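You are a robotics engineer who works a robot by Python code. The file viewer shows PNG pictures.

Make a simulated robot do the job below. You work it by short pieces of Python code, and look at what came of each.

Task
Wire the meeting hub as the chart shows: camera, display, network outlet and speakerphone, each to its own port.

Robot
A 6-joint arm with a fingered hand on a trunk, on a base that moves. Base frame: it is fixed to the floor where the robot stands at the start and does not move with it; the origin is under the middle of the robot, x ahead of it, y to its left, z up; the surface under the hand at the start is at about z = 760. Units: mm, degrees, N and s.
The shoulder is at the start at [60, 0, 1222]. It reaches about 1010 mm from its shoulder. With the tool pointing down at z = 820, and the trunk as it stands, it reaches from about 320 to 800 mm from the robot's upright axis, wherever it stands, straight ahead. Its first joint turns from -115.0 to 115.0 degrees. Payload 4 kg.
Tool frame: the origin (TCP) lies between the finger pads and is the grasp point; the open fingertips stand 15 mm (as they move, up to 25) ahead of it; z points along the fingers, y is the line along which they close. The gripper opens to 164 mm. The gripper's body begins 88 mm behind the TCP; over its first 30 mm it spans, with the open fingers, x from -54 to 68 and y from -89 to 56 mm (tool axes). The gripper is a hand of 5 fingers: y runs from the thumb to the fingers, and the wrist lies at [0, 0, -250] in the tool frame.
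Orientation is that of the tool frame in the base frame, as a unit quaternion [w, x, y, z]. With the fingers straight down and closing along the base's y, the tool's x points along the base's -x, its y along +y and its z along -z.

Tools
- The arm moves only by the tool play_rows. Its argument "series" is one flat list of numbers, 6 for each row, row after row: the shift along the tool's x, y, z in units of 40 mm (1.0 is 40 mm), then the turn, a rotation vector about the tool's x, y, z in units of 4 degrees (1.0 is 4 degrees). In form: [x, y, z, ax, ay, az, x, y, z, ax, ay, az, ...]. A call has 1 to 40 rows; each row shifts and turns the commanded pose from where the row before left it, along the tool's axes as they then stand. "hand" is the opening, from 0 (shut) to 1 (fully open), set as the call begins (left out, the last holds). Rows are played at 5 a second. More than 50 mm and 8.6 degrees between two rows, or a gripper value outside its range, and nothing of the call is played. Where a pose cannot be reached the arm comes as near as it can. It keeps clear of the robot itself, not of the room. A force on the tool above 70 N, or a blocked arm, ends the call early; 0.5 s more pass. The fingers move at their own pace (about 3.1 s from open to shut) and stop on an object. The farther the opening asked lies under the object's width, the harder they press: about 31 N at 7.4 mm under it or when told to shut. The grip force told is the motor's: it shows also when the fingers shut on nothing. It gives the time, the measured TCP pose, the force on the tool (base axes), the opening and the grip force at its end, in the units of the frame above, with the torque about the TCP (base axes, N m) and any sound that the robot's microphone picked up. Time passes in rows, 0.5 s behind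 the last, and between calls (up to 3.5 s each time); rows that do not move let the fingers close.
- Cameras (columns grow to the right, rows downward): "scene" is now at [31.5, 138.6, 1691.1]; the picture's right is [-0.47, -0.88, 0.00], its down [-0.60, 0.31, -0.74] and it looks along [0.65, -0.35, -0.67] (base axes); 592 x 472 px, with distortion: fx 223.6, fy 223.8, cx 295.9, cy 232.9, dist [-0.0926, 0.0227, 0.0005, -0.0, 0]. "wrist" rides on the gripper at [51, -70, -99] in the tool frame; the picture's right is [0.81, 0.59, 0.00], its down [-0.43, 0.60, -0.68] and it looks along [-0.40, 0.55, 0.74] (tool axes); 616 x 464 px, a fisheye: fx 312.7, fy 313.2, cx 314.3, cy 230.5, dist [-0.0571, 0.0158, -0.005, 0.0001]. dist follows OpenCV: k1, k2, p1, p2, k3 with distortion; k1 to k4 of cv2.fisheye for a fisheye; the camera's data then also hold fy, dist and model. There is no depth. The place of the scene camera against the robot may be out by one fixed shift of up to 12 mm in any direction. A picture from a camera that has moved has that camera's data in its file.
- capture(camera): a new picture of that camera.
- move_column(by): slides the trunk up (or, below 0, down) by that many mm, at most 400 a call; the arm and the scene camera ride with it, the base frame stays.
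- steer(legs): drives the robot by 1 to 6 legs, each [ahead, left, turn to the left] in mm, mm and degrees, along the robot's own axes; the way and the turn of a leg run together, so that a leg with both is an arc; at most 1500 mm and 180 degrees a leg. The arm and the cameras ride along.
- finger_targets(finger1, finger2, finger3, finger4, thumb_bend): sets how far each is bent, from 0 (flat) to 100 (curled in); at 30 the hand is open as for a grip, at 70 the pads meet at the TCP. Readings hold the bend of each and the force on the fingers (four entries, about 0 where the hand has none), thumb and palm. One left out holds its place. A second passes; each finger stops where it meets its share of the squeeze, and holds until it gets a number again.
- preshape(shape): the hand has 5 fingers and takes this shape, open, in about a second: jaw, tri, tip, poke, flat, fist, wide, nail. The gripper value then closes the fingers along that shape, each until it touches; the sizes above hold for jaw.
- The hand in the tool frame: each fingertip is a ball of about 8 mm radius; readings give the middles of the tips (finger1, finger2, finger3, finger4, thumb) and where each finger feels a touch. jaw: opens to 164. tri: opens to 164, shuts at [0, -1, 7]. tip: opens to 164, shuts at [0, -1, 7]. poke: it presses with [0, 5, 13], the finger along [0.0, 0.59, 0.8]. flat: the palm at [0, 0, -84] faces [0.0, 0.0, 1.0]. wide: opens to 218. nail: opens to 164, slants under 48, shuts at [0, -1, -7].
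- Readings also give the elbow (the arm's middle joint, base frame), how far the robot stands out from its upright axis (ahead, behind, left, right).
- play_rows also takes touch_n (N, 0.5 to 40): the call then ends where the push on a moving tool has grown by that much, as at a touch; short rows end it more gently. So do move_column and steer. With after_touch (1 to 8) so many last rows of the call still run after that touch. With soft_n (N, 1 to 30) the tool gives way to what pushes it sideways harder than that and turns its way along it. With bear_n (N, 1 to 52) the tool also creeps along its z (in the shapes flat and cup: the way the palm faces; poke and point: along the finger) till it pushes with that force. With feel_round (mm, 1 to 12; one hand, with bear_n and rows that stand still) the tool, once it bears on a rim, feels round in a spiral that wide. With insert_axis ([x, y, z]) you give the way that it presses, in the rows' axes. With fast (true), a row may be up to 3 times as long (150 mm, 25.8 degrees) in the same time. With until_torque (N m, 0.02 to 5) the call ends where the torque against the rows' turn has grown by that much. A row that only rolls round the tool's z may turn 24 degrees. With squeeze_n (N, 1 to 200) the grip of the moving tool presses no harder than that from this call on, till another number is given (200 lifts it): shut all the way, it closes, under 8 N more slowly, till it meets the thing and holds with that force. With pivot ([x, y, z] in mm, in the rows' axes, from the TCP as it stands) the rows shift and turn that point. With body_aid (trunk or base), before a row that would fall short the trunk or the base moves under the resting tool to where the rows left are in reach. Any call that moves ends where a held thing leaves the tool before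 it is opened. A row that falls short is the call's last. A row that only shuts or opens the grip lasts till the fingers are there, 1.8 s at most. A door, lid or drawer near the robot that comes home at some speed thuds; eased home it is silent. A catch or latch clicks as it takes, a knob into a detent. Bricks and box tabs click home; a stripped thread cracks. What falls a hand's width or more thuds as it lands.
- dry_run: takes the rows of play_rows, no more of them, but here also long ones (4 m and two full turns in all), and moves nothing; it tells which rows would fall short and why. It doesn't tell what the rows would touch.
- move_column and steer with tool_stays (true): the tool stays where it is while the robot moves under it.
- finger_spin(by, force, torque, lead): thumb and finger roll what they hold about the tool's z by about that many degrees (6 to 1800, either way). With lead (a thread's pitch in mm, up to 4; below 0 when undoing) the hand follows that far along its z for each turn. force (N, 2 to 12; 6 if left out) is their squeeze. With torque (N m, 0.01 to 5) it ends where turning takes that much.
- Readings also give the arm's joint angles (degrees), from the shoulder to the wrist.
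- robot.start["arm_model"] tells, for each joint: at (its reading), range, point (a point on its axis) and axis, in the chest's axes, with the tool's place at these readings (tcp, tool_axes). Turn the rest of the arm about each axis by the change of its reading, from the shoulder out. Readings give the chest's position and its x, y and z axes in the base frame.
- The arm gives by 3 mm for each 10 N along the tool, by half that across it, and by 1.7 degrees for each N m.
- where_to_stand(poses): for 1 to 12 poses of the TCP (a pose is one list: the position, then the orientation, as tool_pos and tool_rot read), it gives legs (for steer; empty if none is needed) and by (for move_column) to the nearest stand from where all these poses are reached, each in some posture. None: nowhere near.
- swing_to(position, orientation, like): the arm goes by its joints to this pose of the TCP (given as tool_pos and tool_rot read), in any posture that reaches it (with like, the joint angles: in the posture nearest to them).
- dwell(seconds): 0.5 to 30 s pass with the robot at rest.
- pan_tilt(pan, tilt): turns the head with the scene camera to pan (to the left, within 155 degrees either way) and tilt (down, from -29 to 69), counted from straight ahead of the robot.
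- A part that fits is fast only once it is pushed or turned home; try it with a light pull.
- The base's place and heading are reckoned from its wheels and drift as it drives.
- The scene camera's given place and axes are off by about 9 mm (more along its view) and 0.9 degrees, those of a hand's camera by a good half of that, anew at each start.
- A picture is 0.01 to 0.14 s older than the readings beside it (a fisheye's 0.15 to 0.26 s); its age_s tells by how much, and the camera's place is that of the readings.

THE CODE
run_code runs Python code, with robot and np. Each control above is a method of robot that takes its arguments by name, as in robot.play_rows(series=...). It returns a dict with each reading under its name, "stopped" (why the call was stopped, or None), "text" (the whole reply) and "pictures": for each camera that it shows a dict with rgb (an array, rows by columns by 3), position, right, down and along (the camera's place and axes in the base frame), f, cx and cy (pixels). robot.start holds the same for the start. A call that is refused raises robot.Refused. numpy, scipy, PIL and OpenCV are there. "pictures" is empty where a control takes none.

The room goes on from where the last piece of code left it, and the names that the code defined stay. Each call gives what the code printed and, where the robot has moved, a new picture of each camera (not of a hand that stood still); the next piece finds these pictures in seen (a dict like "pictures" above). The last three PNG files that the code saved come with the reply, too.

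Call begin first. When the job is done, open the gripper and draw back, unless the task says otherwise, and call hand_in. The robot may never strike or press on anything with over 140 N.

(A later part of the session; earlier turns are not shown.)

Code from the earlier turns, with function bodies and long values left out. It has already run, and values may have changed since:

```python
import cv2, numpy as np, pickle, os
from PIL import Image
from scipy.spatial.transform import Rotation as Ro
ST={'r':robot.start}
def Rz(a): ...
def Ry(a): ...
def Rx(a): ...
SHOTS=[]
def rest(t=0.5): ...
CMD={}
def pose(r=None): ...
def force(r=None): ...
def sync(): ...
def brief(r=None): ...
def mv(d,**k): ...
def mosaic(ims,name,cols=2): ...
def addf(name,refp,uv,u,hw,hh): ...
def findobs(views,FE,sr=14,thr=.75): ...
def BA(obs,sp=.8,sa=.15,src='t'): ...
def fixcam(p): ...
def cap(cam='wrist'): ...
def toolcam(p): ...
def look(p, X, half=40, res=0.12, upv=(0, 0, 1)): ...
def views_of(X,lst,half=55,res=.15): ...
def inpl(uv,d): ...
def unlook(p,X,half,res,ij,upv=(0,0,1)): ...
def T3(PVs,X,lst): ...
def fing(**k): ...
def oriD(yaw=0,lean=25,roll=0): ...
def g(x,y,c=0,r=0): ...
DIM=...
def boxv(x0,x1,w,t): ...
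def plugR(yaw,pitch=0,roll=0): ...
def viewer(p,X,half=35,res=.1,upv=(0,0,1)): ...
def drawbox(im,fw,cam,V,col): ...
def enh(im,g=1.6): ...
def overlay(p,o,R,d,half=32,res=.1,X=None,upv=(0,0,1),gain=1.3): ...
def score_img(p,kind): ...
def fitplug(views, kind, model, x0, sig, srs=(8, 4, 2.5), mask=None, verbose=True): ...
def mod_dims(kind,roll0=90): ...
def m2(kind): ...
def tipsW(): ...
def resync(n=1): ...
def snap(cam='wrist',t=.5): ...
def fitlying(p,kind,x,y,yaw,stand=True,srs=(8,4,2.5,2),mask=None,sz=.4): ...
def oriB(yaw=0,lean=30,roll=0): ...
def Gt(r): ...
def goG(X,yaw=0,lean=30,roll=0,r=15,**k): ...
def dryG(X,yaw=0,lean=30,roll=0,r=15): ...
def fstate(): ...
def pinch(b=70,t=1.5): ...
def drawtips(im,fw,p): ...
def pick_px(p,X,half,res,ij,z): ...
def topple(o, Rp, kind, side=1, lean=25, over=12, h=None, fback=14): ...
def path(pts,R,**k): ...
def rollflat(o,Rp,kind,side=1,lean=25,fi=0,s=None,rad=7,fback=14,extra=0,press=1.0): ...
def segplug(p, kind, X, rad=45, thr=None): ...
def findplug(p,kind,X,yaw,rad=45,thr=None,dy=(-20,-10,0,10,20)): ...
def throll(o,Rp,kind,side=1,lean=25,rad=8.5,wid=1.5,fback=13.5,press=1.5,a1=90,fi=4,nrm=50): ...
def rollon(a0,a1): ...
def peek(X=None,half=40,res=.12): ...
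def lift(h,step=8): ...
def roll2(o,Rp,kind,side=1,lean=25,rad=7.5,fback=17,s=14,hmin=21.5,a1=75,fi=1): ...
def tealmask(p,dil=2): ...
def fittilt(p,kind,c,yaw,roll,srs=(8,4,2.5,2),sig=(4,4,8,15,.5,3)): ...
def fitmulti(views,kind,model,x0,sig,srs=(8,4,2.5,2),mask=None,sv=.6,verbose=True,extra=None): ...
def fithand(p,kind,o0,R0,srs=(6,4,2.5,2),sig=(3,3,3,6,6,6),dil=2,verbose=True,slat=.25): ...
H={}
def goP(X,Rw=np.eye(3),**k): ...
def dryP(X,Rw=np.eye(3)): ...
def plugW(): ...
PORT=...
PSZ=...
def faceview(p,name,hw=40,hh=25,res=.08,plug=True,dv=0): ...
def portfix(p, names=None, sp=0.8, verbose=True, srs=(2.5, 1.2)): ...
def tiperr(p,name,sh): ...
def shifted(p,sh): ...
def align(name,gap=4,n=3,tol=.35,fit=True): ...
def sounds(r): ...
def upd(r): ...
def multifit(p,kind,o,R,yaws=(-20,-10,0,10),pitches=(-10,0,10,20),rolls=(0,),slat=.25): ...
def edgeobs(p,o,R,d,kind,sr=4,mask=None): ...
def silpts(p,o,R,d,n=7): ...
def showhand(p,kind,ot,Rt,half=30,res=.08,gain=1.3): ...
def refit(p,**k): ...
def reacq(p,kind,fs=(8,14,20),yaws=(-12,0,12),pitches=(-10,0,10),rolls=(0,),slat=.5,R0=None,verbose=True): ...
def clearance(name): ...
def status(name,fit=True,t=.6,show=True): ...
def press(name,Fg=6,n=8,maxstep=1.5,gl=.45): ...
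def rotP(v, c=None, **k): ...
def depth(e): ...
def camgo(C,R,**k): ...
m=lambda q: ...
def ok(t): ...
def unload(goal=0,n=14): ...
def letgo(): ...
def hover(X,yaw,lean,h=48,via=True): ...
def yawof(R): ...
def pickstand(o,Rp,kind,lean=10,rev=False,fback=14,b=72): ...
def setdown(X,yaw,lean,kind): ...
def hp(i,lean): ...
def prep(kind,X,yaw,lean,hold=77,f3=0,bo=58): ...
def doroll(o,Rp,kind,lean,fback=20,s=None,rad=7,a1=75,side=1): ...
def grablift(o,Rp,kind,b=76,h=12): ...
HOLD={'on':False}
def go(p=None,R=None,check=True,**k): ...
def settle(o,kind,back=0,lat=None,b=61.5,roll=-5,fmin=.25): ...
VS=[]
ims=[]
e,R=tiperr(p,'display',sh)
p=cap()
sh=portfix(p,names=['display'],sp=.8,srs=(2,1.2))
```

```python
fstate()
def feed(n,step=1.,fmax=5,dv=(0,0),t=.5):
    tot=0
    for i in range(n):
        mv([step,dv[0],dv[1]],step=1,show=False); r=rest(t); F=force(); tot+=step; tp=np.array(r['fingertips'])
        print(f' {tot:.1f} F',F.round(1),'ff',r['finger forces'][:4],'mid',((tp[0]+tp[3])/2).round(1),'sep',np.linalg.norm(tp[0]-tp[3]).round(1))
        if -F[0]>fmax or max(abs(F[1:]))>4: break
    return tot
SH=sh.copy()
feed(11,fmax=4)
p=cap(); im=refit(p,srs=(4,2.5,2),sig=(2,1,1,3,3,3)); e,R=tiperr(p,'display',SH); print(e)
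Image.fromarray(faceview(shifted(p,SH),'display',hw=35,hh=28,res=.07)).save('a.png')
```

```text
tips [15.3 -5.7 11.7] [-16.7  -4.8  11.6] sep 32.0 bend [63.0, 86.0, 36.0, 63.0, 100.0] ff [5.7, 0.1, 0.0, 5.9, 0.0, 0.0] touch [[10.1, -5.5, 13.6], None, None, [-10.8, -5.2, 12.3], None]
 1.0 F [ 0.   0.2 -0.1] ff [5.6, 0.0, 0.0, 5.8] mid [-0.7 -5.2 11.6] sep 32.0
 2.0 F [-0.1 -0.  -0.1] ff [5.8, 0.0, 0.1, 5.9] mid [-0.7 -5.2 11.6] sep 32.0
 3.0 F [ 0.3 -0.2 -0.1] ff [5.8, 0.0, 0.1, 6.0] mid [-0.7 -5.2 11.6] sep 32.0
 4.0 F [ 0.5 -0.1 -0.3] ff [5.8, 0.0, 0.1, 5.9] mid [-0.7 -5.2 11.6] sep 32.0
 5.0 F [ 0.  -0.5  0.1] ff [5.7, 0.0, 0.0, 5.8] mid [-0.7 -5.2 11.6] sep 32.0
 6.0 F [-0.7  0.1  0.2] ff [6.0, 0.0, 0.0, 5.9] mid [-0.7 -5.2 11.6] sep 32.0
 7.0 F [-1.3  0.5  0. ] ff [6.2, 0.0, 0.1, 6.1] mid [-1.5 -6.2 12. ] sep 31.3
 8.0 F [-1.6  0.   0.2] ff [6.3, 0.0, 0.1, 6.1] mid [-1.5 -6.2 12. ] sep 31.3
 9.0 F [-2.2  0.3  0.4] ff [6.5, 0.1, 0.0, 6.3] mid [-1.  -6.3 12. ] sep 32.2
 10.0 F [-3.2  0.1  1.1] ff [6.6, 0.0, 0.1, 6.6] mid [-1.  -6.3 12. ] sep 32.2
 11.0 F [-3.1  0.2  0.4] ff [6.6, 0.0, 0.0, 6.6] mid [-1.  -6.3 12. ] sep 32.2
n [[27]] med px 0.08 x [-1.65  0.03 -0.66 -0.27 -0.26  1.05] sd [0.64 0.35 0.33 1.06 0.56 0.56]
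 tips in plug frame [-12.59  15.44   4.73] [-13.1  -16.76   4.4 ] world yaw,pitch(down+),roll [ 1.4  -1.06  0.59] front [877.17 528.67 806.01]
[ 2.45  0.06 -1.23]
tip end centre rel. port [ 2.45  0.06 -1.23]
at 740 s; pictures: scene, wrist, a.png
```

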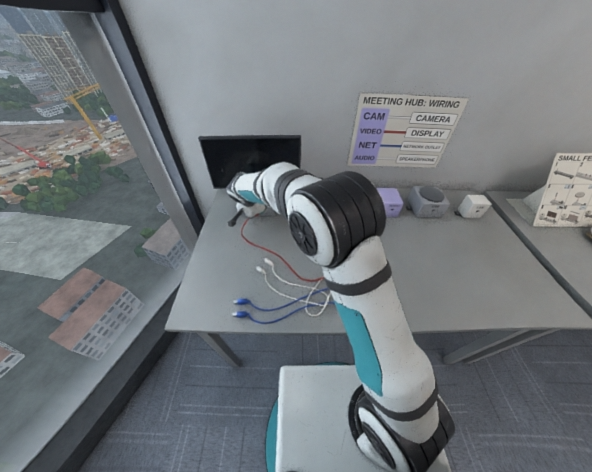

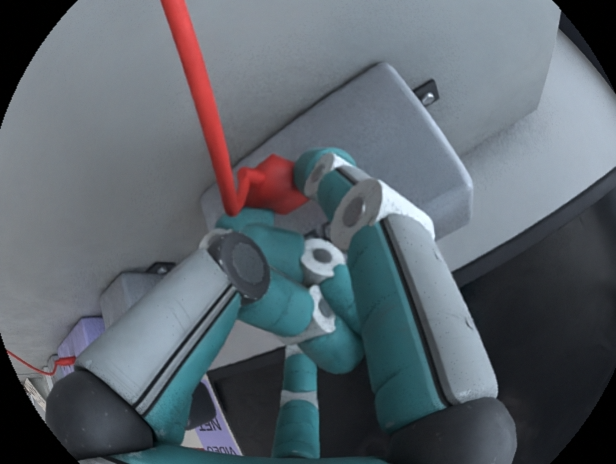

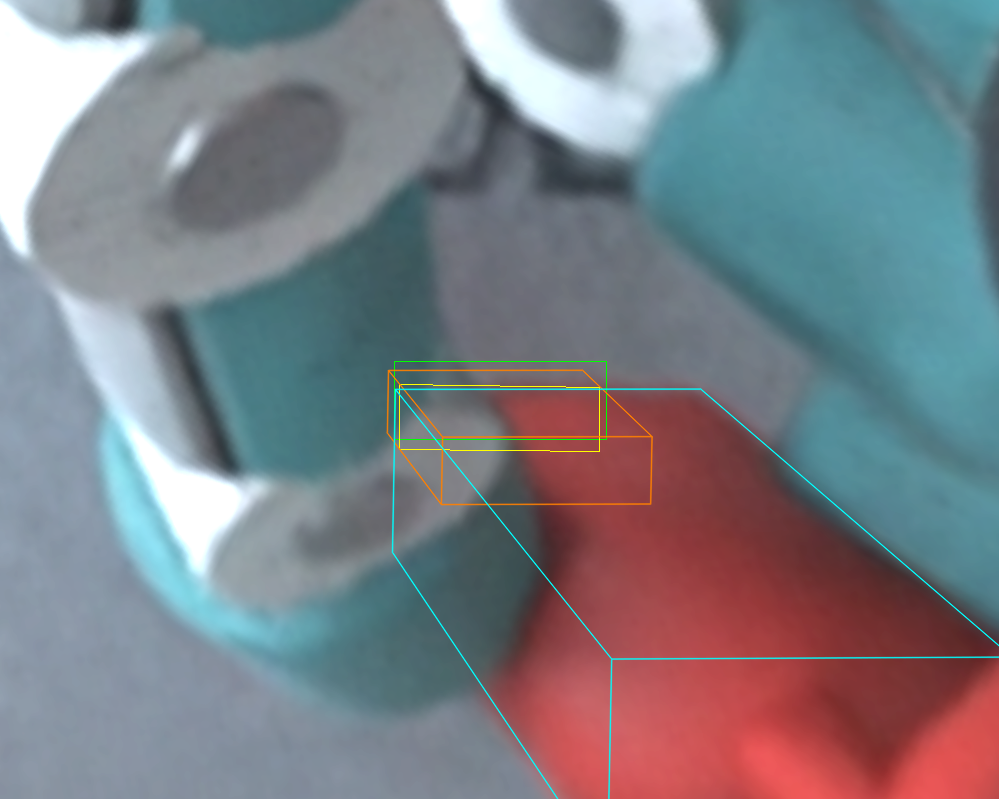

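```python
feed(4,fmax=4.5)
pinch(74,1.0); print(force().round(1))
def stat2(name,sh):
    p=cap(); im=refit(p,srs=(4,2.5,2),sig=(2,1,1,3,3,3),verbose=False); e,R=tiperr(p,name,sh); tp=np.array(ST['r']['fingertips'])
    print('tip',e.round(1),'ypr',Ro.from_matrix(R).as_euler('ZYX',degrees=True).round(1),'grip',((tp[0]-H['o'])@H['R']).round(1),((tp[3]-H['o'])@H['R']).round(1),'F',force().round(1))
    return p,im
p,im=stat2('display',SH); Image.fromarray(im).save('a.png')
```

```text
1.0 F [-5.1 -0.   0.9] ff [7.0, 0.0, 0.1, 7.1] mid [-1.  -7.2 11.9] sep 31.1
tips [15.9 -5.6 11.8] [-17.3  -5.4  12.4] sep 33.2 bend [64.0, 86.0, 37.0, 63.0, 100.0] ff [5.2, 0.0, 0.0, 5.4, 0.0, 0.1] touch [[10.7, -6.1, 11.4], None, None, [-11.8, -6.3, 12.2], None]
[-5.4 -0.4  0.9]
tip [1.8 0.9 0.7] ypr [ 5.6 -4.7  2.9] grip [-8.7 16.5  4. ] [-11.7 -16.6   4.2] F [-5.4 -0.4  0.9]
at 743 s; pictures: scene, wrist, a.png
```

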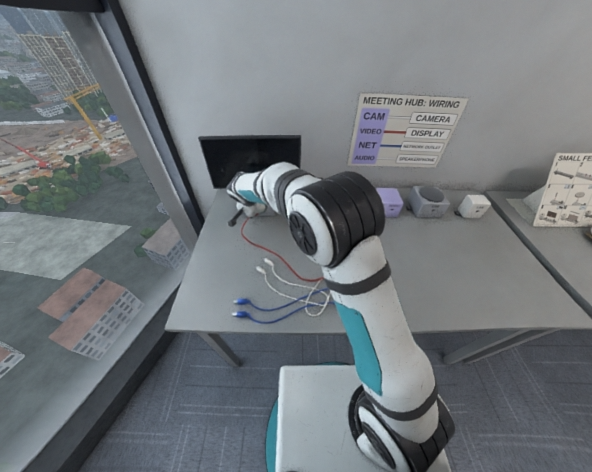

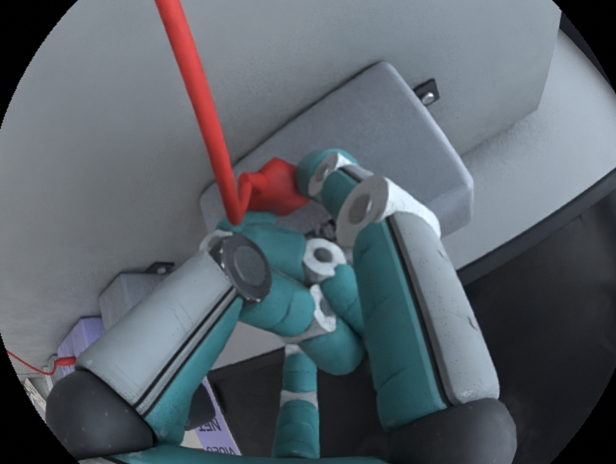

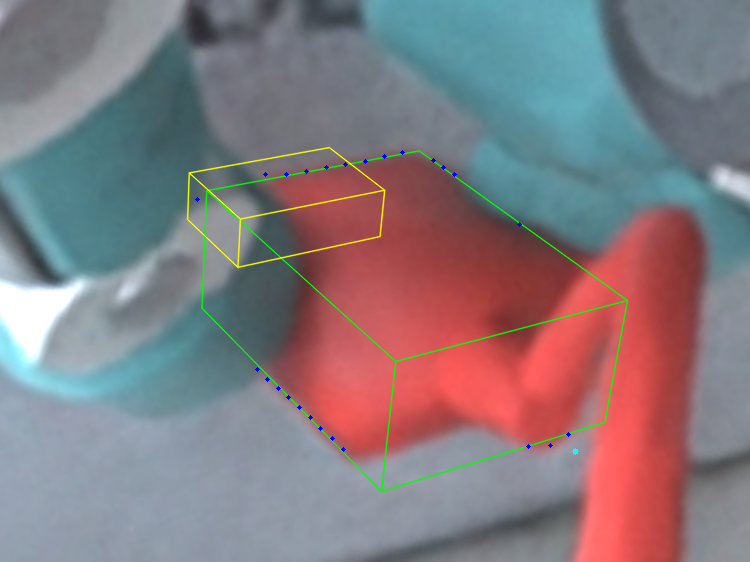

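```python
im=reacq(p,'red',fs=(11,14,17),yaws=(-6,0,6),pitches=(-6,0,6),R0=p['tR'].T)
e,R=tiperr(p,'display',SH); print(e); Image.fromarray(im).save('a.png')
```

```text
768 29 ypr [1.2 2.7 0.1] tips [-12.2  16.2   4.6] [-12.4 -17.    3. ]
746 28 ypr [1.1 2.7 0.2] tips [-12.1  16.1   4.5] [-12.2 -17.1   2.9]
735 27 ypr [1.3 2.7 0.4] tips [-12.   16.1   4.5] [-12.2 -17.1   3. ]
n [[29]] med px 0.13 x [-0.08 -0.    0.04  0.09 -0.01 -0.13] sd [0.74 0.39 0.36 1.12 0.45 0.61]
 tips in plug frame [-12.12  16.13   4.55] [-12.28 -17.03   2.94] world yaw,pitch(down+),roll [1.11 2.66 0.21] front [878.16 528.29 806.31]
[ 3.43 -0.37 -1.54]
at 743 s; pictures: a.png
```

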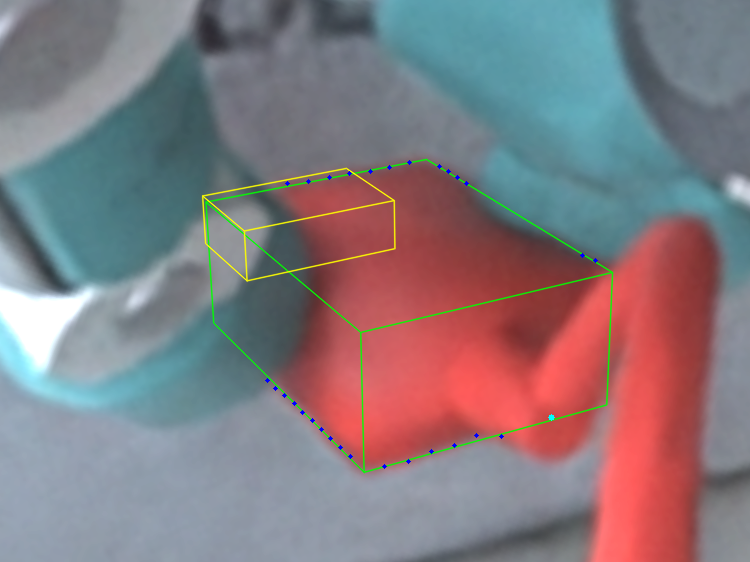

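```python
mv([-1.5,0,-.5],step=1,show=False); rest(.6); print(force().round(1)); fstate()
pinch(78,1.5); print(force().round(1))
p,im=stat2('display',SH); Image.fromarray(im).save('a.png')
```

```text
[-3.8 -0.4  0.8]
tips [16.3 -4.7 11.5] [-17.3  -4.4  11. ] sep 33.6 bend [63.0, 86.0, 37.0, 63.0, 100.0] ff [5.1, 0.0, 0.0, 5.0, 0.0, 0.0] touch [[9.9, -4.8, 12.1], None, None, [-10.8, -4.5, 12.0], None]
tips [15.4 -3.8 10. ] [-17.3  -4.4  11. ] sep 32.7 bend [64.0, 86.0, 37.0, 64.0, 100.0] ff [6.2, 0.1, 0.0, 6.5, 0.0, 0.1] touch [[10.3, -4.9, 11.1], None, None, [-11.2, -3.8, 11.3], None]
[-2.2 -0.4 -0.4]
tip [ 4.4  0.6 -1. ] ypr [ 5.4 -0.9  1.8] grip [-10.6  16.3   5.8] [-13.7 -16.3   4.4] F [-2.2 -0.4 -0.4]
at 747 s; pictures: scene, wrist, a.png
```

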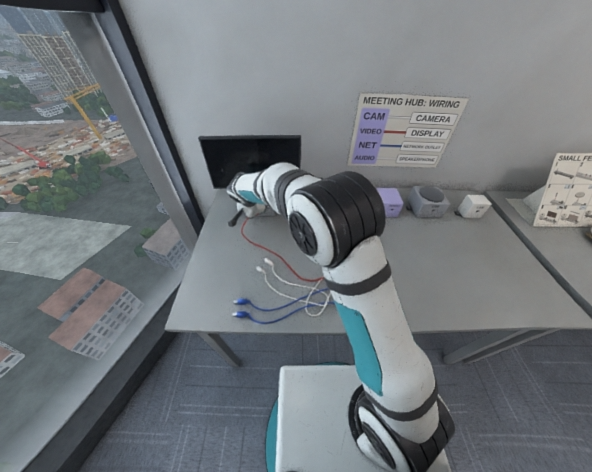

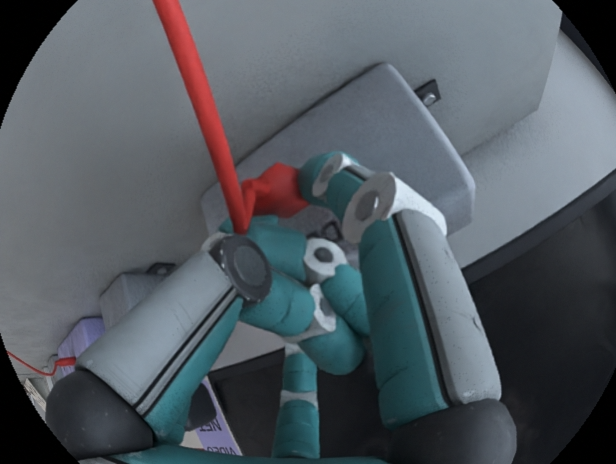

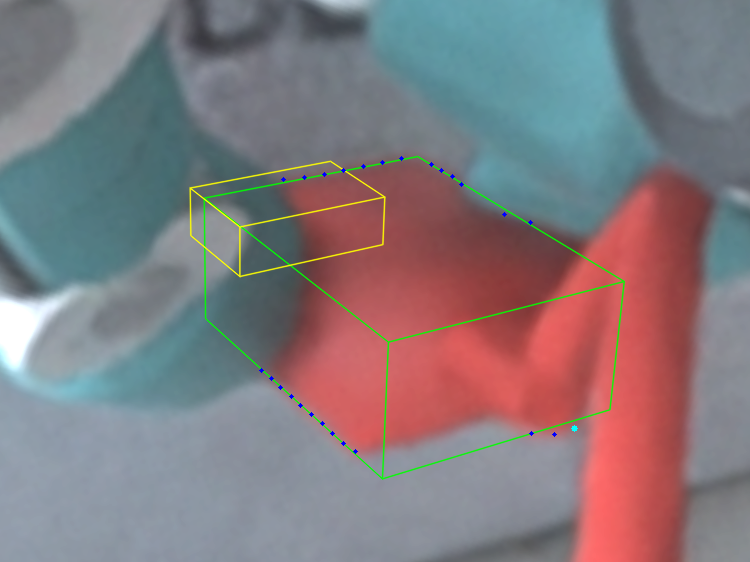

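```python
def stat3(name,sh,kind=None,p=None):
    p=p or cap(); kind=kind or H['kind']
    im=reacq(p,kind,fs=(10,13,16),yaws=(-6,0,6),pitches=(-6,2,10),R0=p['tR'].T,verbose=False); e,R=tiperr(p,name,sh); tp=np.array(ST['r']['fingertips'])
    print('tip',e.round(1),'ypr',Ro.from_matrix(R).as_euler('ZYX',degrees=True).round(1),'grip',((tp[0]-H['o'])@H['R']).round(1),((tp[3]-H['o'])@H['R']).round(1),'F',force().round(1))
    return p,im
p,im=stat3('display',SH,p=p); Image.fromarray(im).save('a.png')
```

```text
tip [ 6.5 -0.7 -2.8] ypr [ 1.8  3.8 -0.2] grip [-14.2  16.2   6.4] [-15.1 -16.4   3.7] F [-2.2 -0.4 -0.4]
at 747 s; pictures: a.png
```

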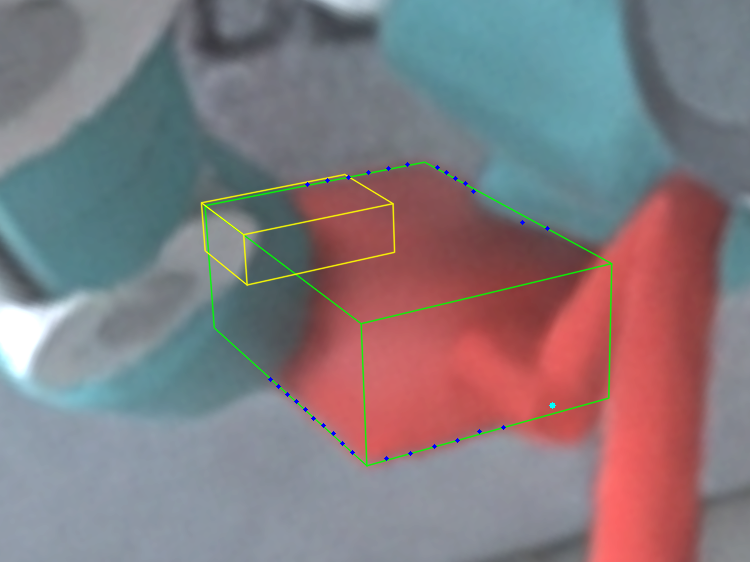

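```python
print([(s['id'],s['tp'].round(1).tolist()) for s in SHOTS[-8:]])
ims=[]
for s in [SHOTS[-6],SHOTS[-4],SHOTS[-3],SHOTS[-1]]:
    ims.append(faceview(s,'display',hw=72,hh=50,res=.2,plug=False))
mosaic(ims,'a.png',2)
```

```text
[(188, [807.2, 553.0, 829.6]), (189, [830.5, 541.9, 823.5]), (190, [844.1, 533.9, 818.1]), (191, [844.1, 533.8, 818.3]), (192, [853.5, 528.6, 825.4]), (193, [862.5, 528.1, 823.8]), (194, [863.7, 527.8, 823.7]), (195, [864.2, 527.8, 822.2])]
at 747 s; pictures: a.png
```

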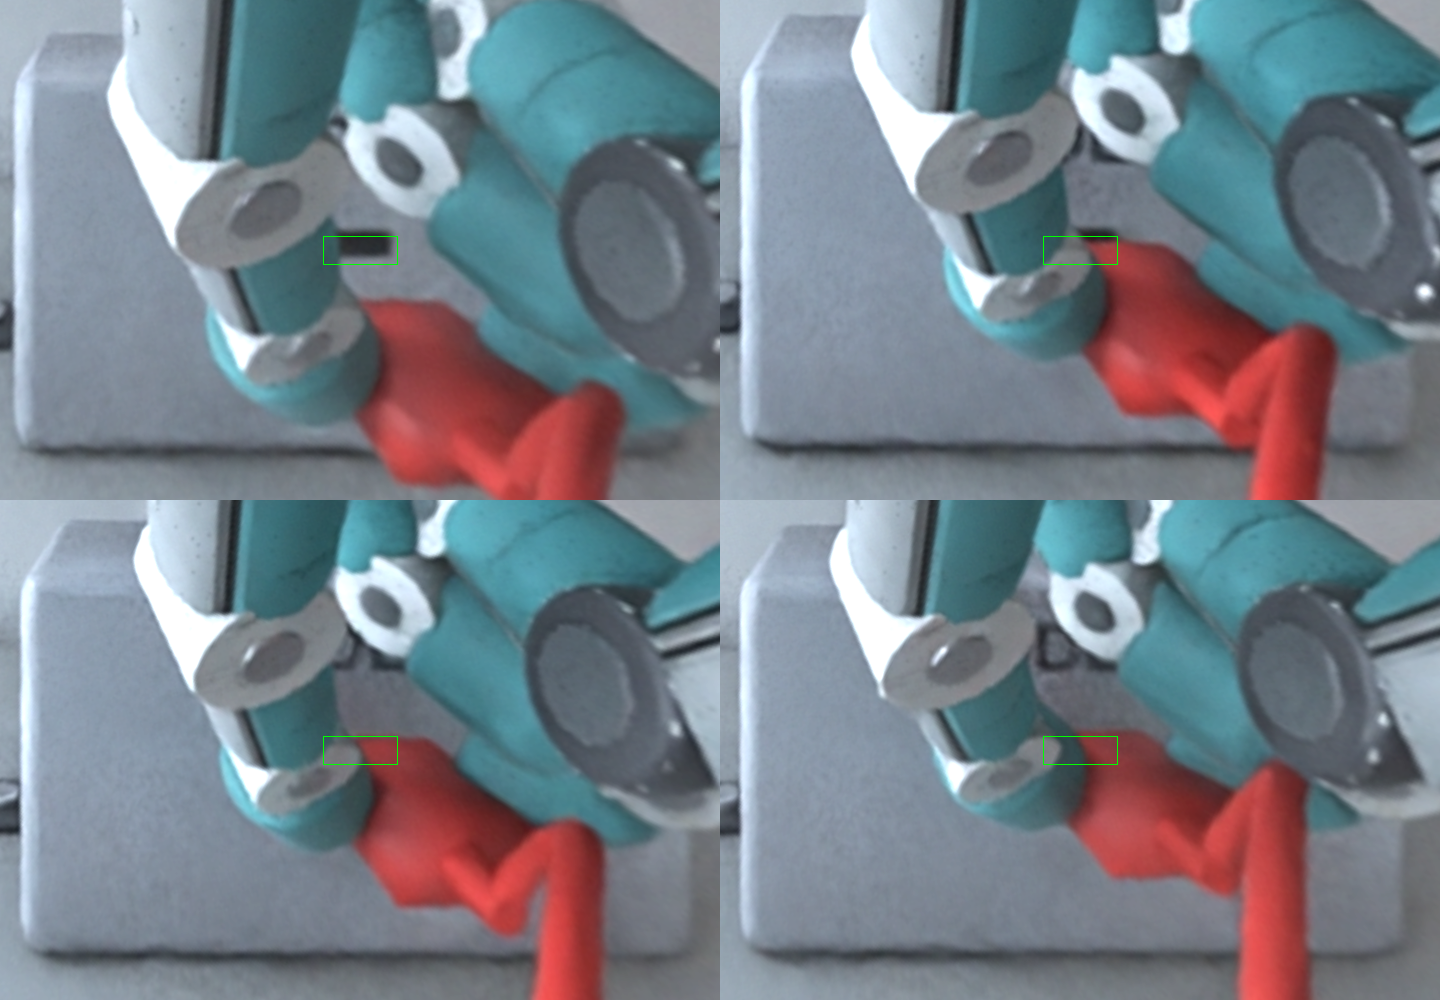

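```python
HOLD['on']=False
unload(); fing(finger1=61,finger4=61,finger3=33); rest(1); fstate()
p=cap(); Image.fromarray(faceview(p,'display',hw=45,hh=35,res=.09,plug=False)).save('a.png'); brief(); print(tipsW().round(1))
```

```text
unloaded [-0.2 -0.5 -0.6]
tips [24.6 -8.   5.6] [-25.3  -8.6   7.4] sep 49.9 bend [61.0, 86.0, 33.0, 61.0, 100.0] ff [0.0, 0.1, 0.0, 0.0, 0.0, 0.0] touch None
t 750.9 pos [862.2 527.7 822.6] dcmd [-0.7 -1.7 -1.3] [-0.1  0.1 -0. ] F [ 0.  -0.1  0.2] w 50.1 J [-33  35   0  86 -34  31  59]  []
[[859.  552.7 814.4]
 [839.9 518.9 833.1]
 [921.8 476.  853.9]
 [859.3 502.9 810.6]
 [860.6 525.1 873.1]]
at 751 s; pictures: scene, wrist, a.png
```

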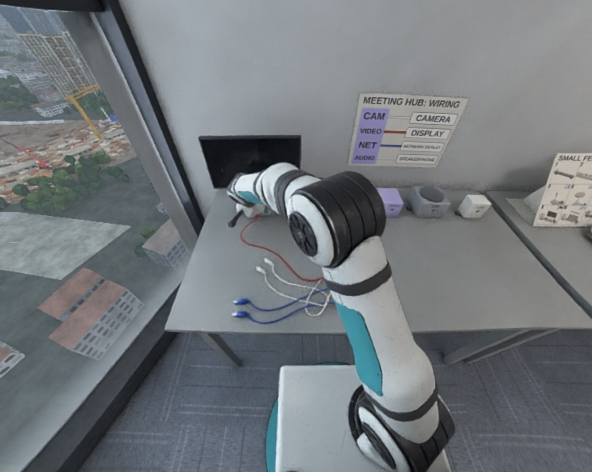

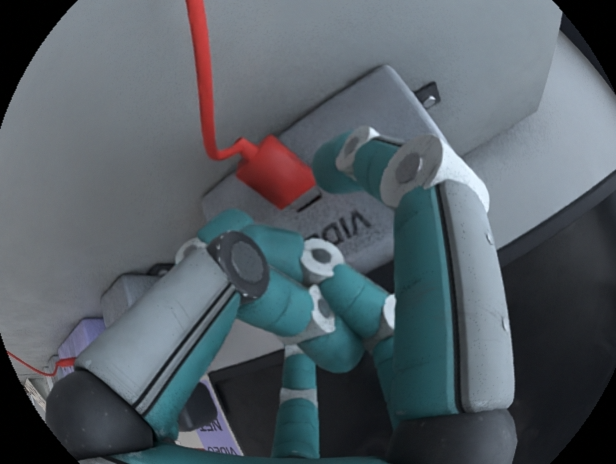

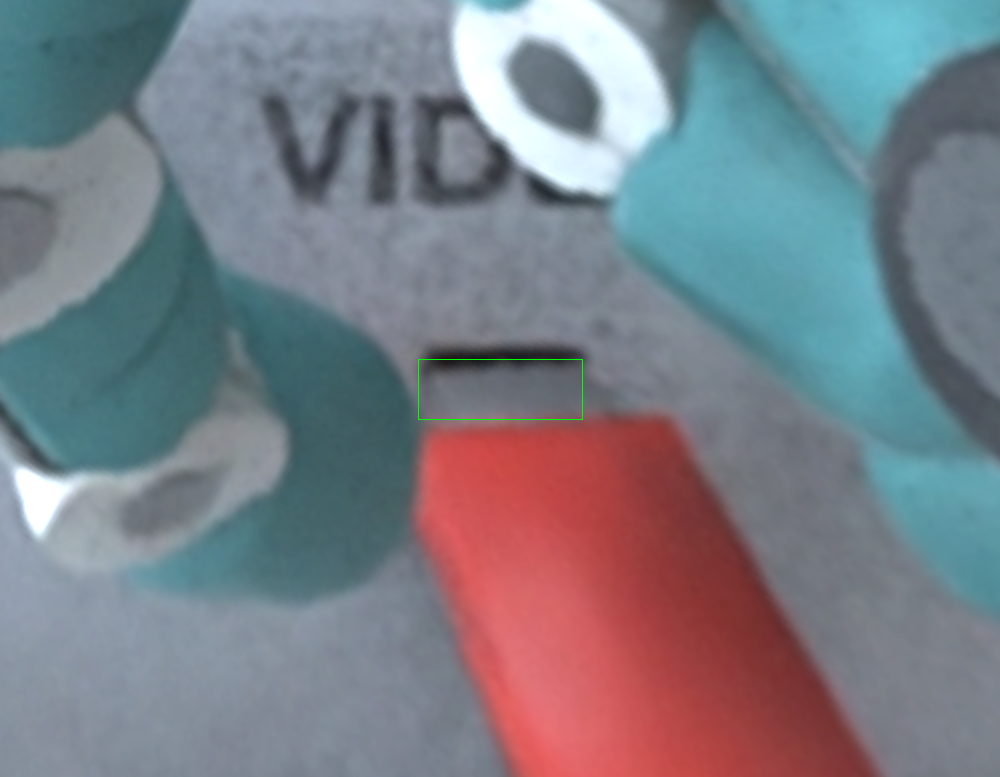

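```python
def fitslot(p,name,kind,sh,dep0=2,pitch0=-20,verbose=True,sig=(4,.5,.6,8,15,5),srs=(8,4,2.5,2)):
    d=DIM[kind]
    def m(q):
        R=Rz(q[3])@Ry(q[4])@Rx(q[5]); return [(PORT[name]+sh+np.array([0,q[1],q[2]])+R@[q[0]-d['tl'],0,0],R,d)]
    q,_=fitmulti([p],kind,m,[dep0,0,0,0,pitch0,0],sig,srs=srs,sv=.01,mask=tealmask(p),verbose=False)
    o,R,_=m(q)[0]; n=len(edgeobs(p,o,R,d,kind,1.0,tealmask(p,2)))
    if verbose: print('depth,v,z',q[:3].round(1),'ypr',q[3:].round(1),'n',n)
    return o,R,q,n
sh=np.array([0.5,-.3,1.4]); ims=[]
for p0 in (-12,-25):
    o,Rp,q,n=fitslot(p,'display','red',sh,2,p0); ims.append(overlay(p,o,Rp,DIM['red'],32,.1)); print(o)
mosaic(ims,'a.png')
```

```text
depth,v,z [ 2.7 -0.1 -1.4] ypr [  5.  -31.1  -3. ] n 40
[878.31 527.94 802.63]
depth,v,z [ 2.7 -0.1 -1.3] ypr [  5.1 -31.3  -3.1] n 40
[878.3  527.95 802.66]
at 751 s; pictures: a.png
```

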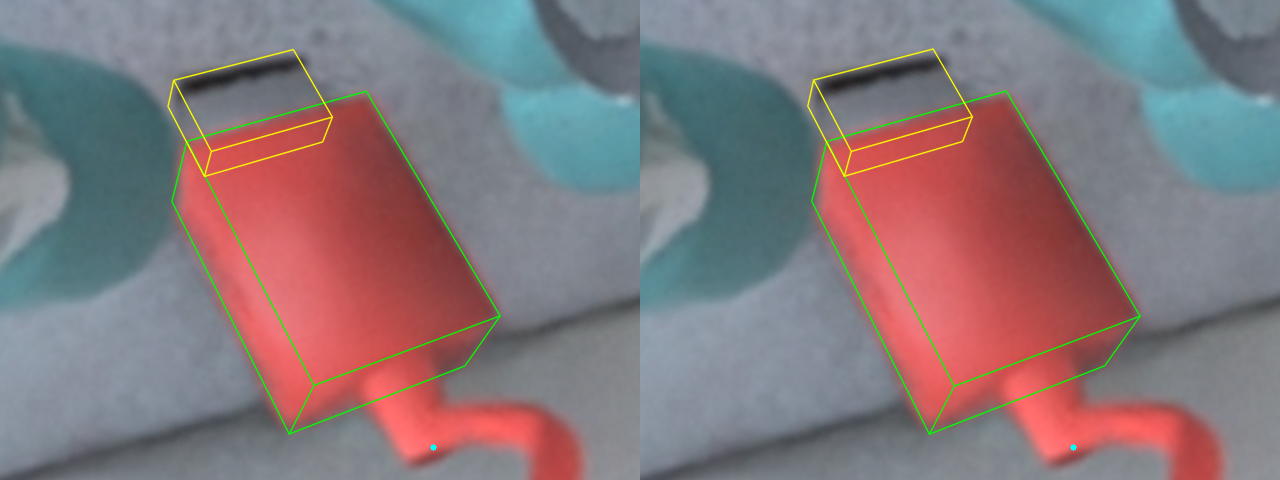

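```python
sync()
Xg=o+Rp@[-15,0,0]; print(Xg)
print(dryG(Xg,3,42,r=18))
fing(finger3=30)
pp,R=pose(); G0=pp+R@Gt(18); print(G0)
goG(G0+[0,0,-2],3,42,r=18,step=2,astep=1.5,show=False); rest(.5); print(tipsW().round(1)); fstate()
goG(Xg,3,42,r=18,step=2,astep=1.5,show=False,touch_n=3); p=snap(); brief(); fstate(); print(tipsW().round(1))
ims=[]
sh=portfix(p,names=['display'],verbose=True)*0+np.array([.5,-.3,1.4])
o,Rp,q,n=fitslot(p,'display','red',sh,2.7,-31,sig=(4,1.5,1.5,8,15,5)); print('grip in plug frame',((tipsW()[[0,3]]-o)@Rp).round(1))
Image.fromarray(overlay(p,o,Rp,DIM['red'],40,.1)).save('a.png')
```

```text
[865.54 526.8  794.87]
every row is in reach

[861.69 528.1  813.78]
[[857.4 553.6 809.6]
 [837.8 519.5 827.2]
 [922.  479.8 862.5]
 [860.6 503.8 807.8]
 [854.  529.1 868.3]]
tips [24.6 -8.   5.6] [-25.3  -8.6   7.4] sep 49.9 bend [61.0, 87.0, 30.0, 61.0, 99.0] ff [0.0, 0.0, 0.0, 0.0, 0.0, 0.0] touch None
t 756.7 pos [864.9 528.2 803.1] dcmd [0. 0. 0.] [0. 0. 0.] F [ 0.5 -0.3  0.2] w 49.7 J [-34  36   0  91 -55  25  77]  []
tips [24.6 -8.   5.6] [-25.3  -8.6   7.4] sep 49.9 bend [61.0, 87.0, 30.0, 61.0, 99.0] ff [0.0, 0.1, 0.0, 0.0, 0.0, 0.0] touch None
[[861.5 552.7 793.6]
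 [841.9 518.6 811.2]
 [926.1 478.9 846.5]
 [864.7 502.9 791.8]
 [857.8 527.8 852. ]]
port shift [-0.06  0.24 -0.69] sd [0.76 0.32 0.18] {('display', 'h'): 6, ('display', 'v'): 1} med 0.16
depth,v,z [ 1.8  0.9 -2.9] ypr [  3.1 -28.2  -2.8] n 36
grip in plug frame [[-16.3  24.5   1.6]
 [-16.7 -25.3  -2.6]]
at 757 s; pictures: scene, wrist, a.png
```

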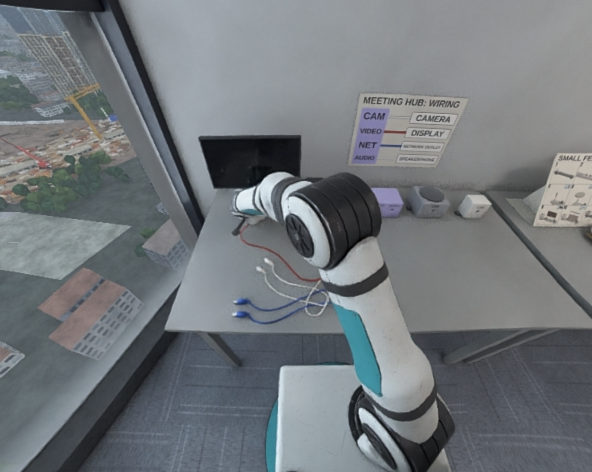

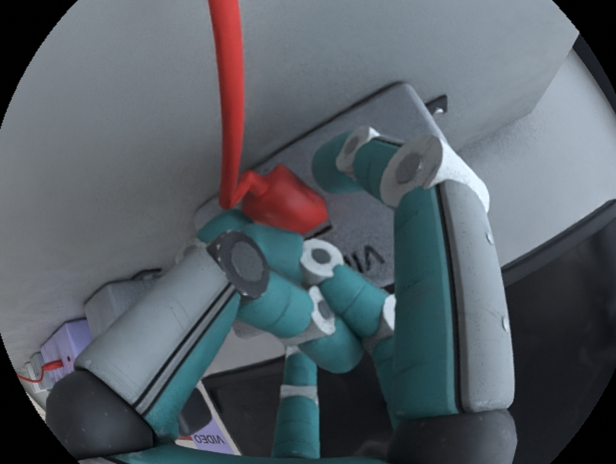

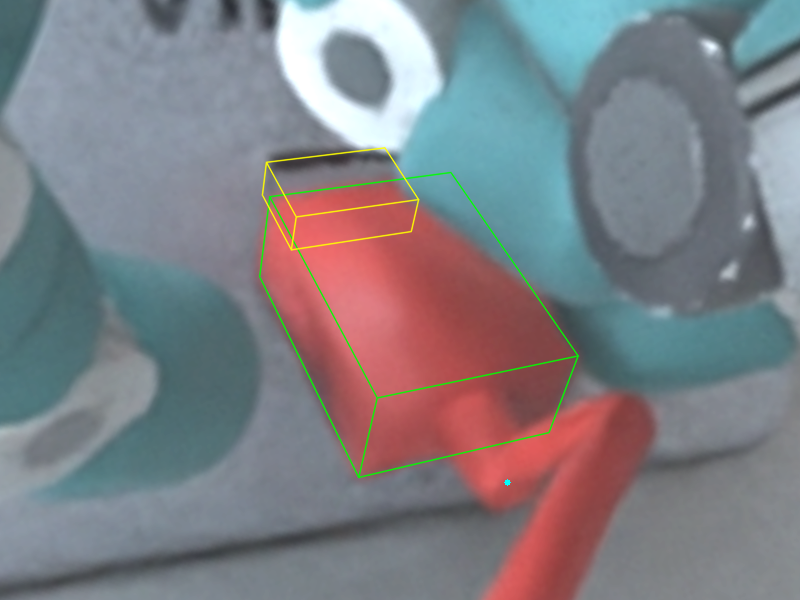

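```python
SH=np.array([0,.3,-.6])
pinch(69,1.0); print(force().round(1))
p=cap(); ims=[]
for p0 in (-28,-38):
    o,Rp,q,n=fitslot(p,'display','red',SH,2.7,p0,sig=(4,1.5,2,8,15,5)); print('grip in plug frame',((tipsW()[[0,3]]-o)@Rp).round(1)); ims.append(overlay(p,o,Rp,DIM['red'],32,.1))
mosaic(ims,'a.png')
```

```text
tips [16.5 -5.2 11.3] [-15.7  -4.9  11.1] sep 32.2 bend [63.0, 87.0, 30.0, 63.0, 99.0] ff [5.2, 0.1, 0.3, 5.3, 0.0, 0.0] touch [[11.6, -4.9, 10.5], None, None, [-10.7, -5.1, 12.7], None]
[-3.4 -0.4 -0.2]
depth,v,z [ 3.4 -0.7 -2.4] ypr [  2.4 -37.6  -2. ] n 28
grip in plug frame [[-14.   16.1   0.9]
 [-13.4 -16.1  -0.1]]
depth,v,z [ 3.6 -0.7 -2.4] ypr [  2.8 -38.1  -1.6] n 27
grip in plug frame [[-14.   16.2   0.9]
 [-13.6 -16.    0.3]]
at 759 s; pictures: scene, wrist, a.png
```

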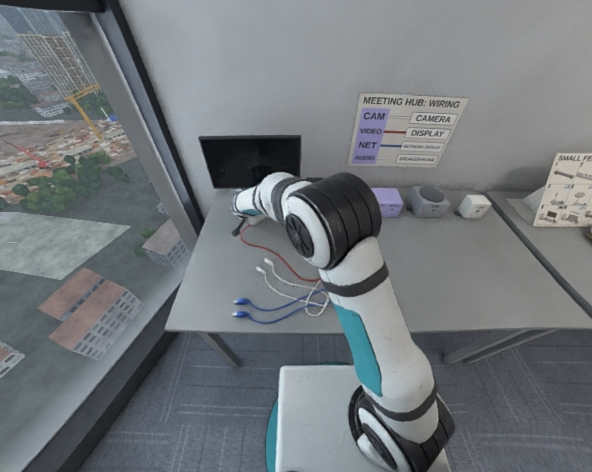

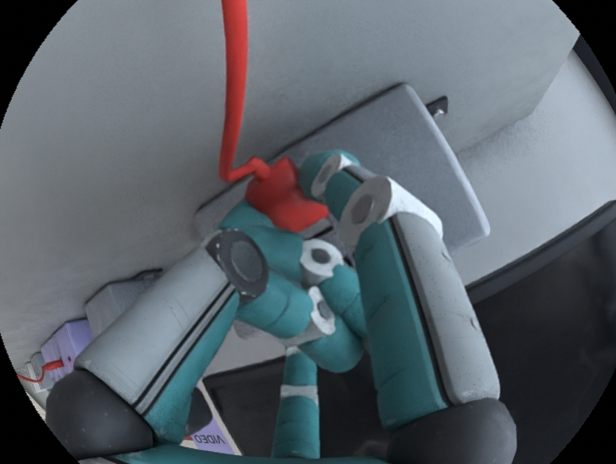

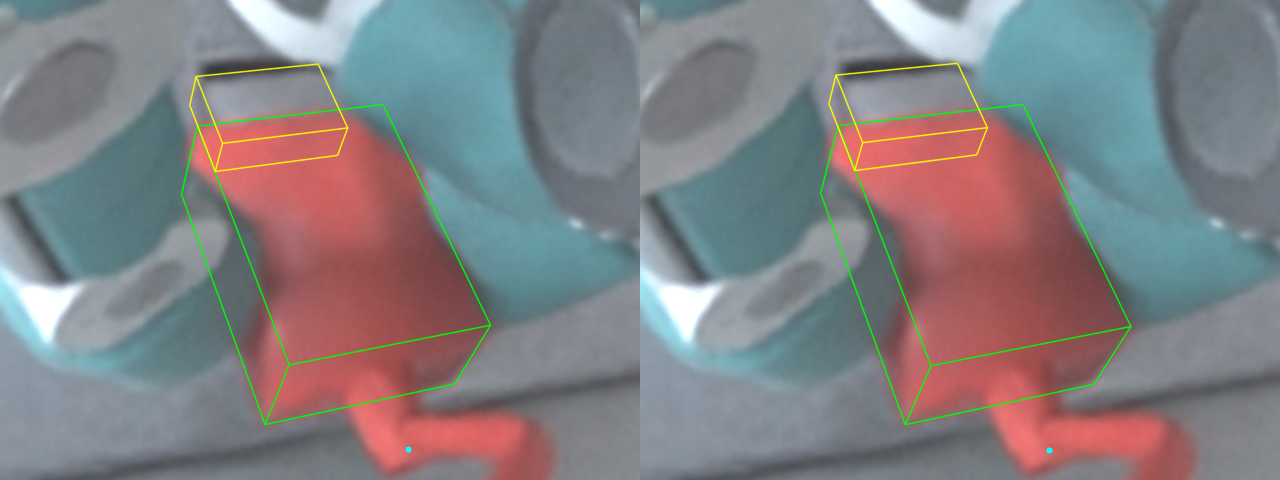

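```python
ims=[]; ang=38.
for k in range(6):
    a1=ang-6.3; r_=20.
    d=np.array([-r_*(np.cos(np.radians(a1))-np.cos(np.radians(ang))),0,r_*(np.sin(np.radians(ang))-np.sin(np.radians(a1)))])
    F=force(); d[0]+=np.clip((F[0]+2.5)*.4,-.6,.6)
    mv(d,step=1,show=False); r=rest(.5); ang=a1
    p=cap(); o,Rp,q,n=fitslot(p,'display','red',SH,3,-ang,sig=(4,1.5,2,8,15,5)); print('   F',force().round(1),'ff',r['finger forces'][:4],'grip',((tipsW()[[0,3]]-o)@Rp).round(1).tolist())
    ims.append(overlay(p,o,Rp,DIM['red'],28,.12))
    if abs(q[4]+ang)>12 or max(abs(force()))>6: break
mosaic(ims,'a.png',3); print(tipsW().round(0))
```

```text
depth,v,z [ 4.4 -0.1 -2.2] ypr [  2.1 -32.6  -2.6] n 27
   F [-3.6  0.4 -1. ] ff [5.2, 0.0, 0.0, 5.1] grip [[-13.5, 15.8, 1.0], [-12.9, -16.3, -0.5]]
depth,v,z [ 3.5  0.2 -2.2] ypr [  1.6 -25.6  -2.1] n 32
   F [-2.2  0.3 -1.3] ff [5.2, 0.1, 0.1, 4.7] grip [[-13.7, 17.2, 1.9], [-13.0, -16.2, -0.2]]
depth,v,z [ 3.4  1.1 -0.4] ypr [  2.1 -21.2  -1.8] n 32
   F [-1.9 -0.1 -1.7] ff [5.1, 0.1, 0.1, 4.6] grip [[-13.1, 16.0, 1.5], [-13.2, -16.2, 0.1]]
depth,v,z [2.  0.9 0.7] ypr [  2.8 -17.3  -0.8] n 32
   F [-1.4  0.4 -1.5] ff [5.0, 0.0, 0.0, 4.8] grip [[-12.4, 15.5, 0.7], [-12.8, -16.7, -0.1]]
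depth,v,z [1.2 0.9 0.7] ypr [  3.6 -10.7  -0.3] n 30
   F [-2.7  0.5 -1.2] ff [5.5, 0.0, 0.1, 4.8] grip [[-10.9, 15.4, 0.7], [-11.4, -16.9, 0.1]]
depth,v,z [ 1.2 -0.6  0.4] ypr [ 2.3 -4.6 -0.8] n 22
   F [-1.6  0.5 -1.4] ff [5.1, 0.1, 0.0, 4.6] grip [[-11.1, 15.5, 0.4], [-11.0, -17.3, -0.5]]
[[864. 543. 804.]
 [838. 516. 824.]
 [922. 477. 859.]
 [865. 510. 804.]
 [853. 526. 865.]]
at 767 s; pictures: scene, wrist, a.png
```

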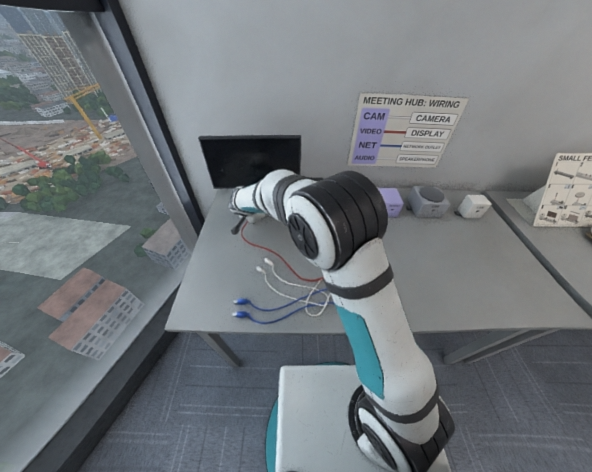

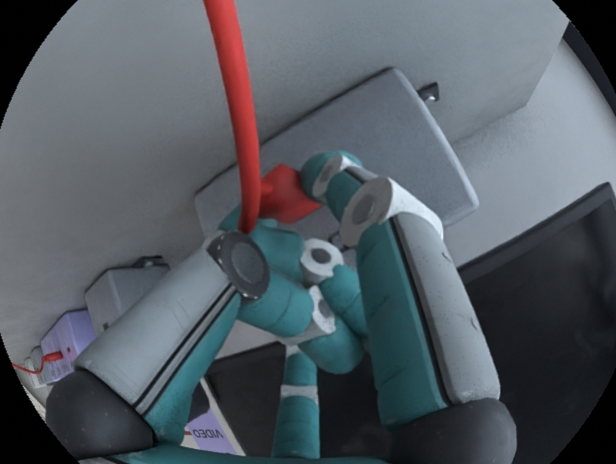

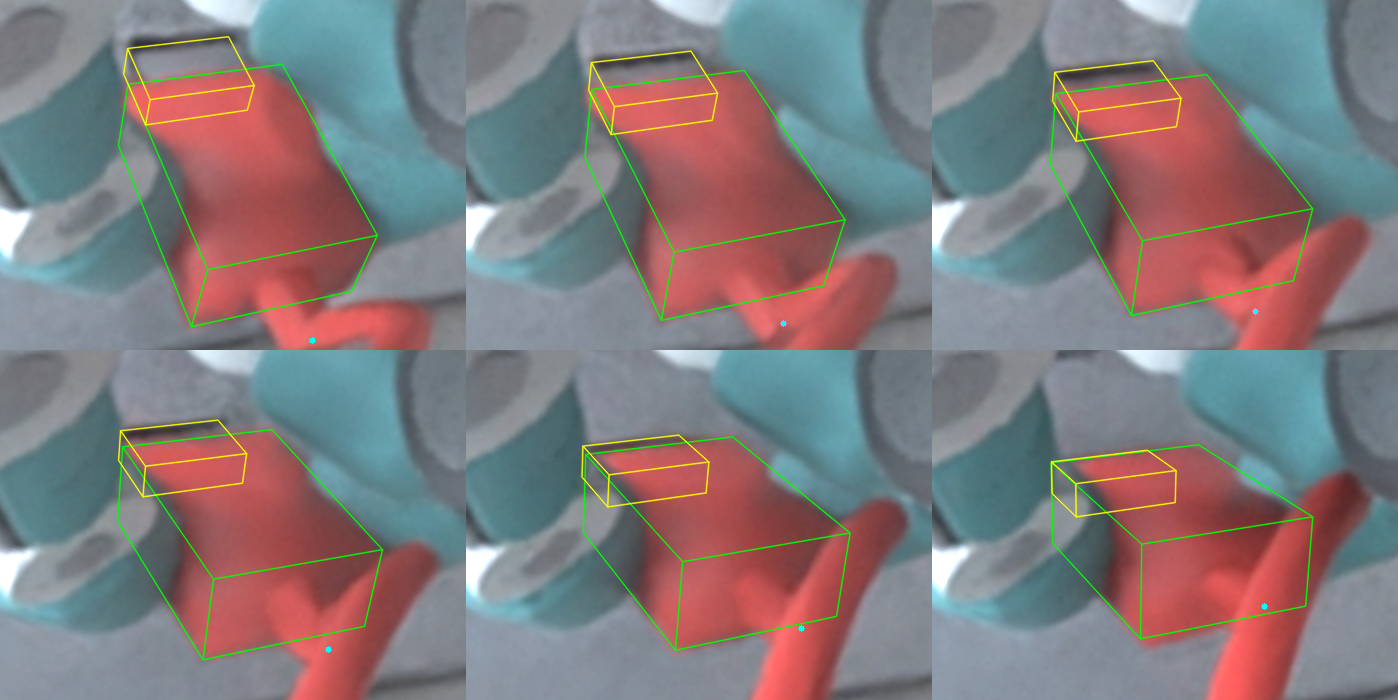

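```python
mv([0,0,1.3],step=1,show=False); rest(.5)
pinch(75,1.5); print(force().round(1))
def stat4(name,kind,sh,p0s=(-6,2,8),p=None,dep=3):
    p=p or cap(); best=None
    for p0 in p0s:
        for y0 in (0,):
            r=fitslot(p,name,kind,sh,dep,p0,sig=(4,1.5,2,8,10,5),verbose=False)
            if best is None or r[3]>best[3]: best=r
    o,Rp,q,n=best; print('depth,v,z',q[:3].round(1),'ypr',q[3:].round(1),'n',n,'F',force().round(1),'ff',ST['r']['finger forces'][:4],'grip',((tipsW()[[0,3]]-o)@Rp).round(1).tolist())
    H.update(kind=kind,o=p['tR'].T@(o-p['tp']),R=p['tR'].T@Rp)
    return overlay(p,o,Rp,DIM[kind],28,.08),q
im,q=stat4('display','red',SH); Image.fromarray(im).save('a.png')
```

```text
tips [15.4 -4.4 10.2] [-16.4  -3.3  10.7] sep 31.8 bend [64.0, 87.0, 30.0, 64.0, 99.0] ff [7.0, 0.0, 0.0, 6.9, 0.0, 0.0] touch [[10.1, -3.4, 10.1], None, None, [-10.9, -3.7, 10.6], None]
[-1.6 -0.2 -0.8]
depth,v,z [2.8 0.7 1.2] ypr [ 3.3 -0.1  0.6] n 29 F [-1.6 -0.2 -0.8] ff [7.0, 0.0, 0.0, 6.9] grip [[-11.5, 14.9, 0.7], [-10.6, -16.9, 1.4]]
at 771 s; pictures: scene, wrist, a.png
```

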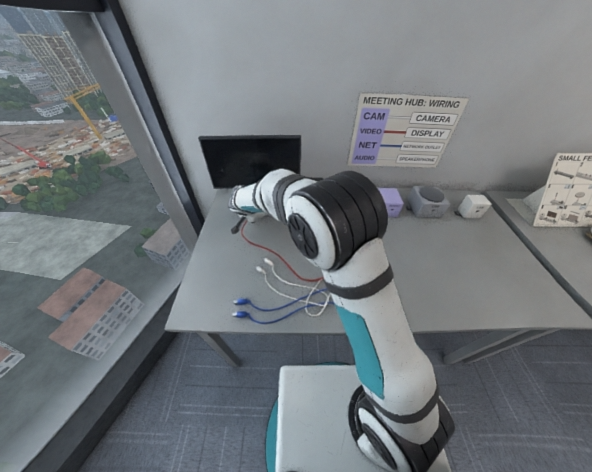

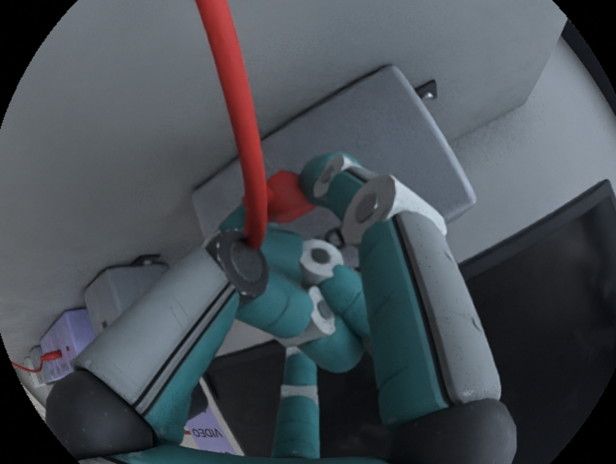

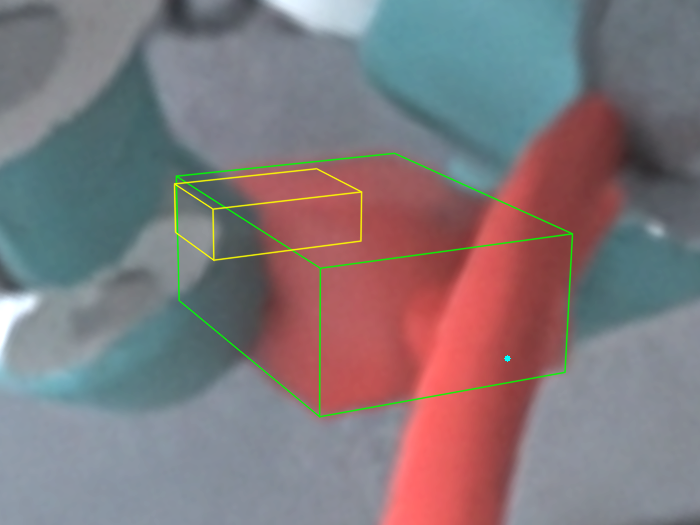

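```python
rotP([0,0,-2.5],c=CMD['p']+CMD['R']@(H['o']+H['R']@[7,0,0])); rest(.5); print(force().round(1))
feed(8,fmax=6.5)
im,q=stat4('display','red',SH); Image.fromarray(im).save('a.png')
```

```text
[-0.6  0.6 -0.5]
 1.0 F [-1.8 -0.3 -0.7] ff [6.9, 0.0, 0.0, 7.2] mid [-0.4 -2.8 10.4] sep 31.9
 2.0 F [-3.2 -0.2 -0.6] ff [7.3, 0.1, 0.0, 7.4] mid [-0.2 -4.7 10.2] sep 31.3
 3.0 F [-4.6 -0.5  0.1] ff [7.4, 0.0, 0.0, 7.7] mid [-0.2 -4.9 10.1] sep 31.3
 4.0 F [-5.1 -0.4 -0.1] ff [7.3, 0.1, 0.0, 7.9] mid [-0.2 -4.9 10.1] sep 31.3
 5.0 F [-5.9 -0.3 -0.1] ff [7.4, 0.1, 0.0, 8.0] mid [-0.2 -4.9 10.1] sep 31.3
 6.0 F [-6.7  0.2  0.3] ff [8.0, 0.0, 0.0, 7.6] mid [-0.2 -5.6 10.6] sep 31.3
depth,v,z [ 4.  -0.1  0.3] ypr [-1.1 -2.3  1.2] n 29 F [-6.7  0.2  0.3] ff [8.0, 0.0, 0.0, 7.6] grip [[-10.2, 14.7, 0.3], [-9.1, -16.5, 0.8]]
at 778 s; pictures: scene, wrist, a.png
```

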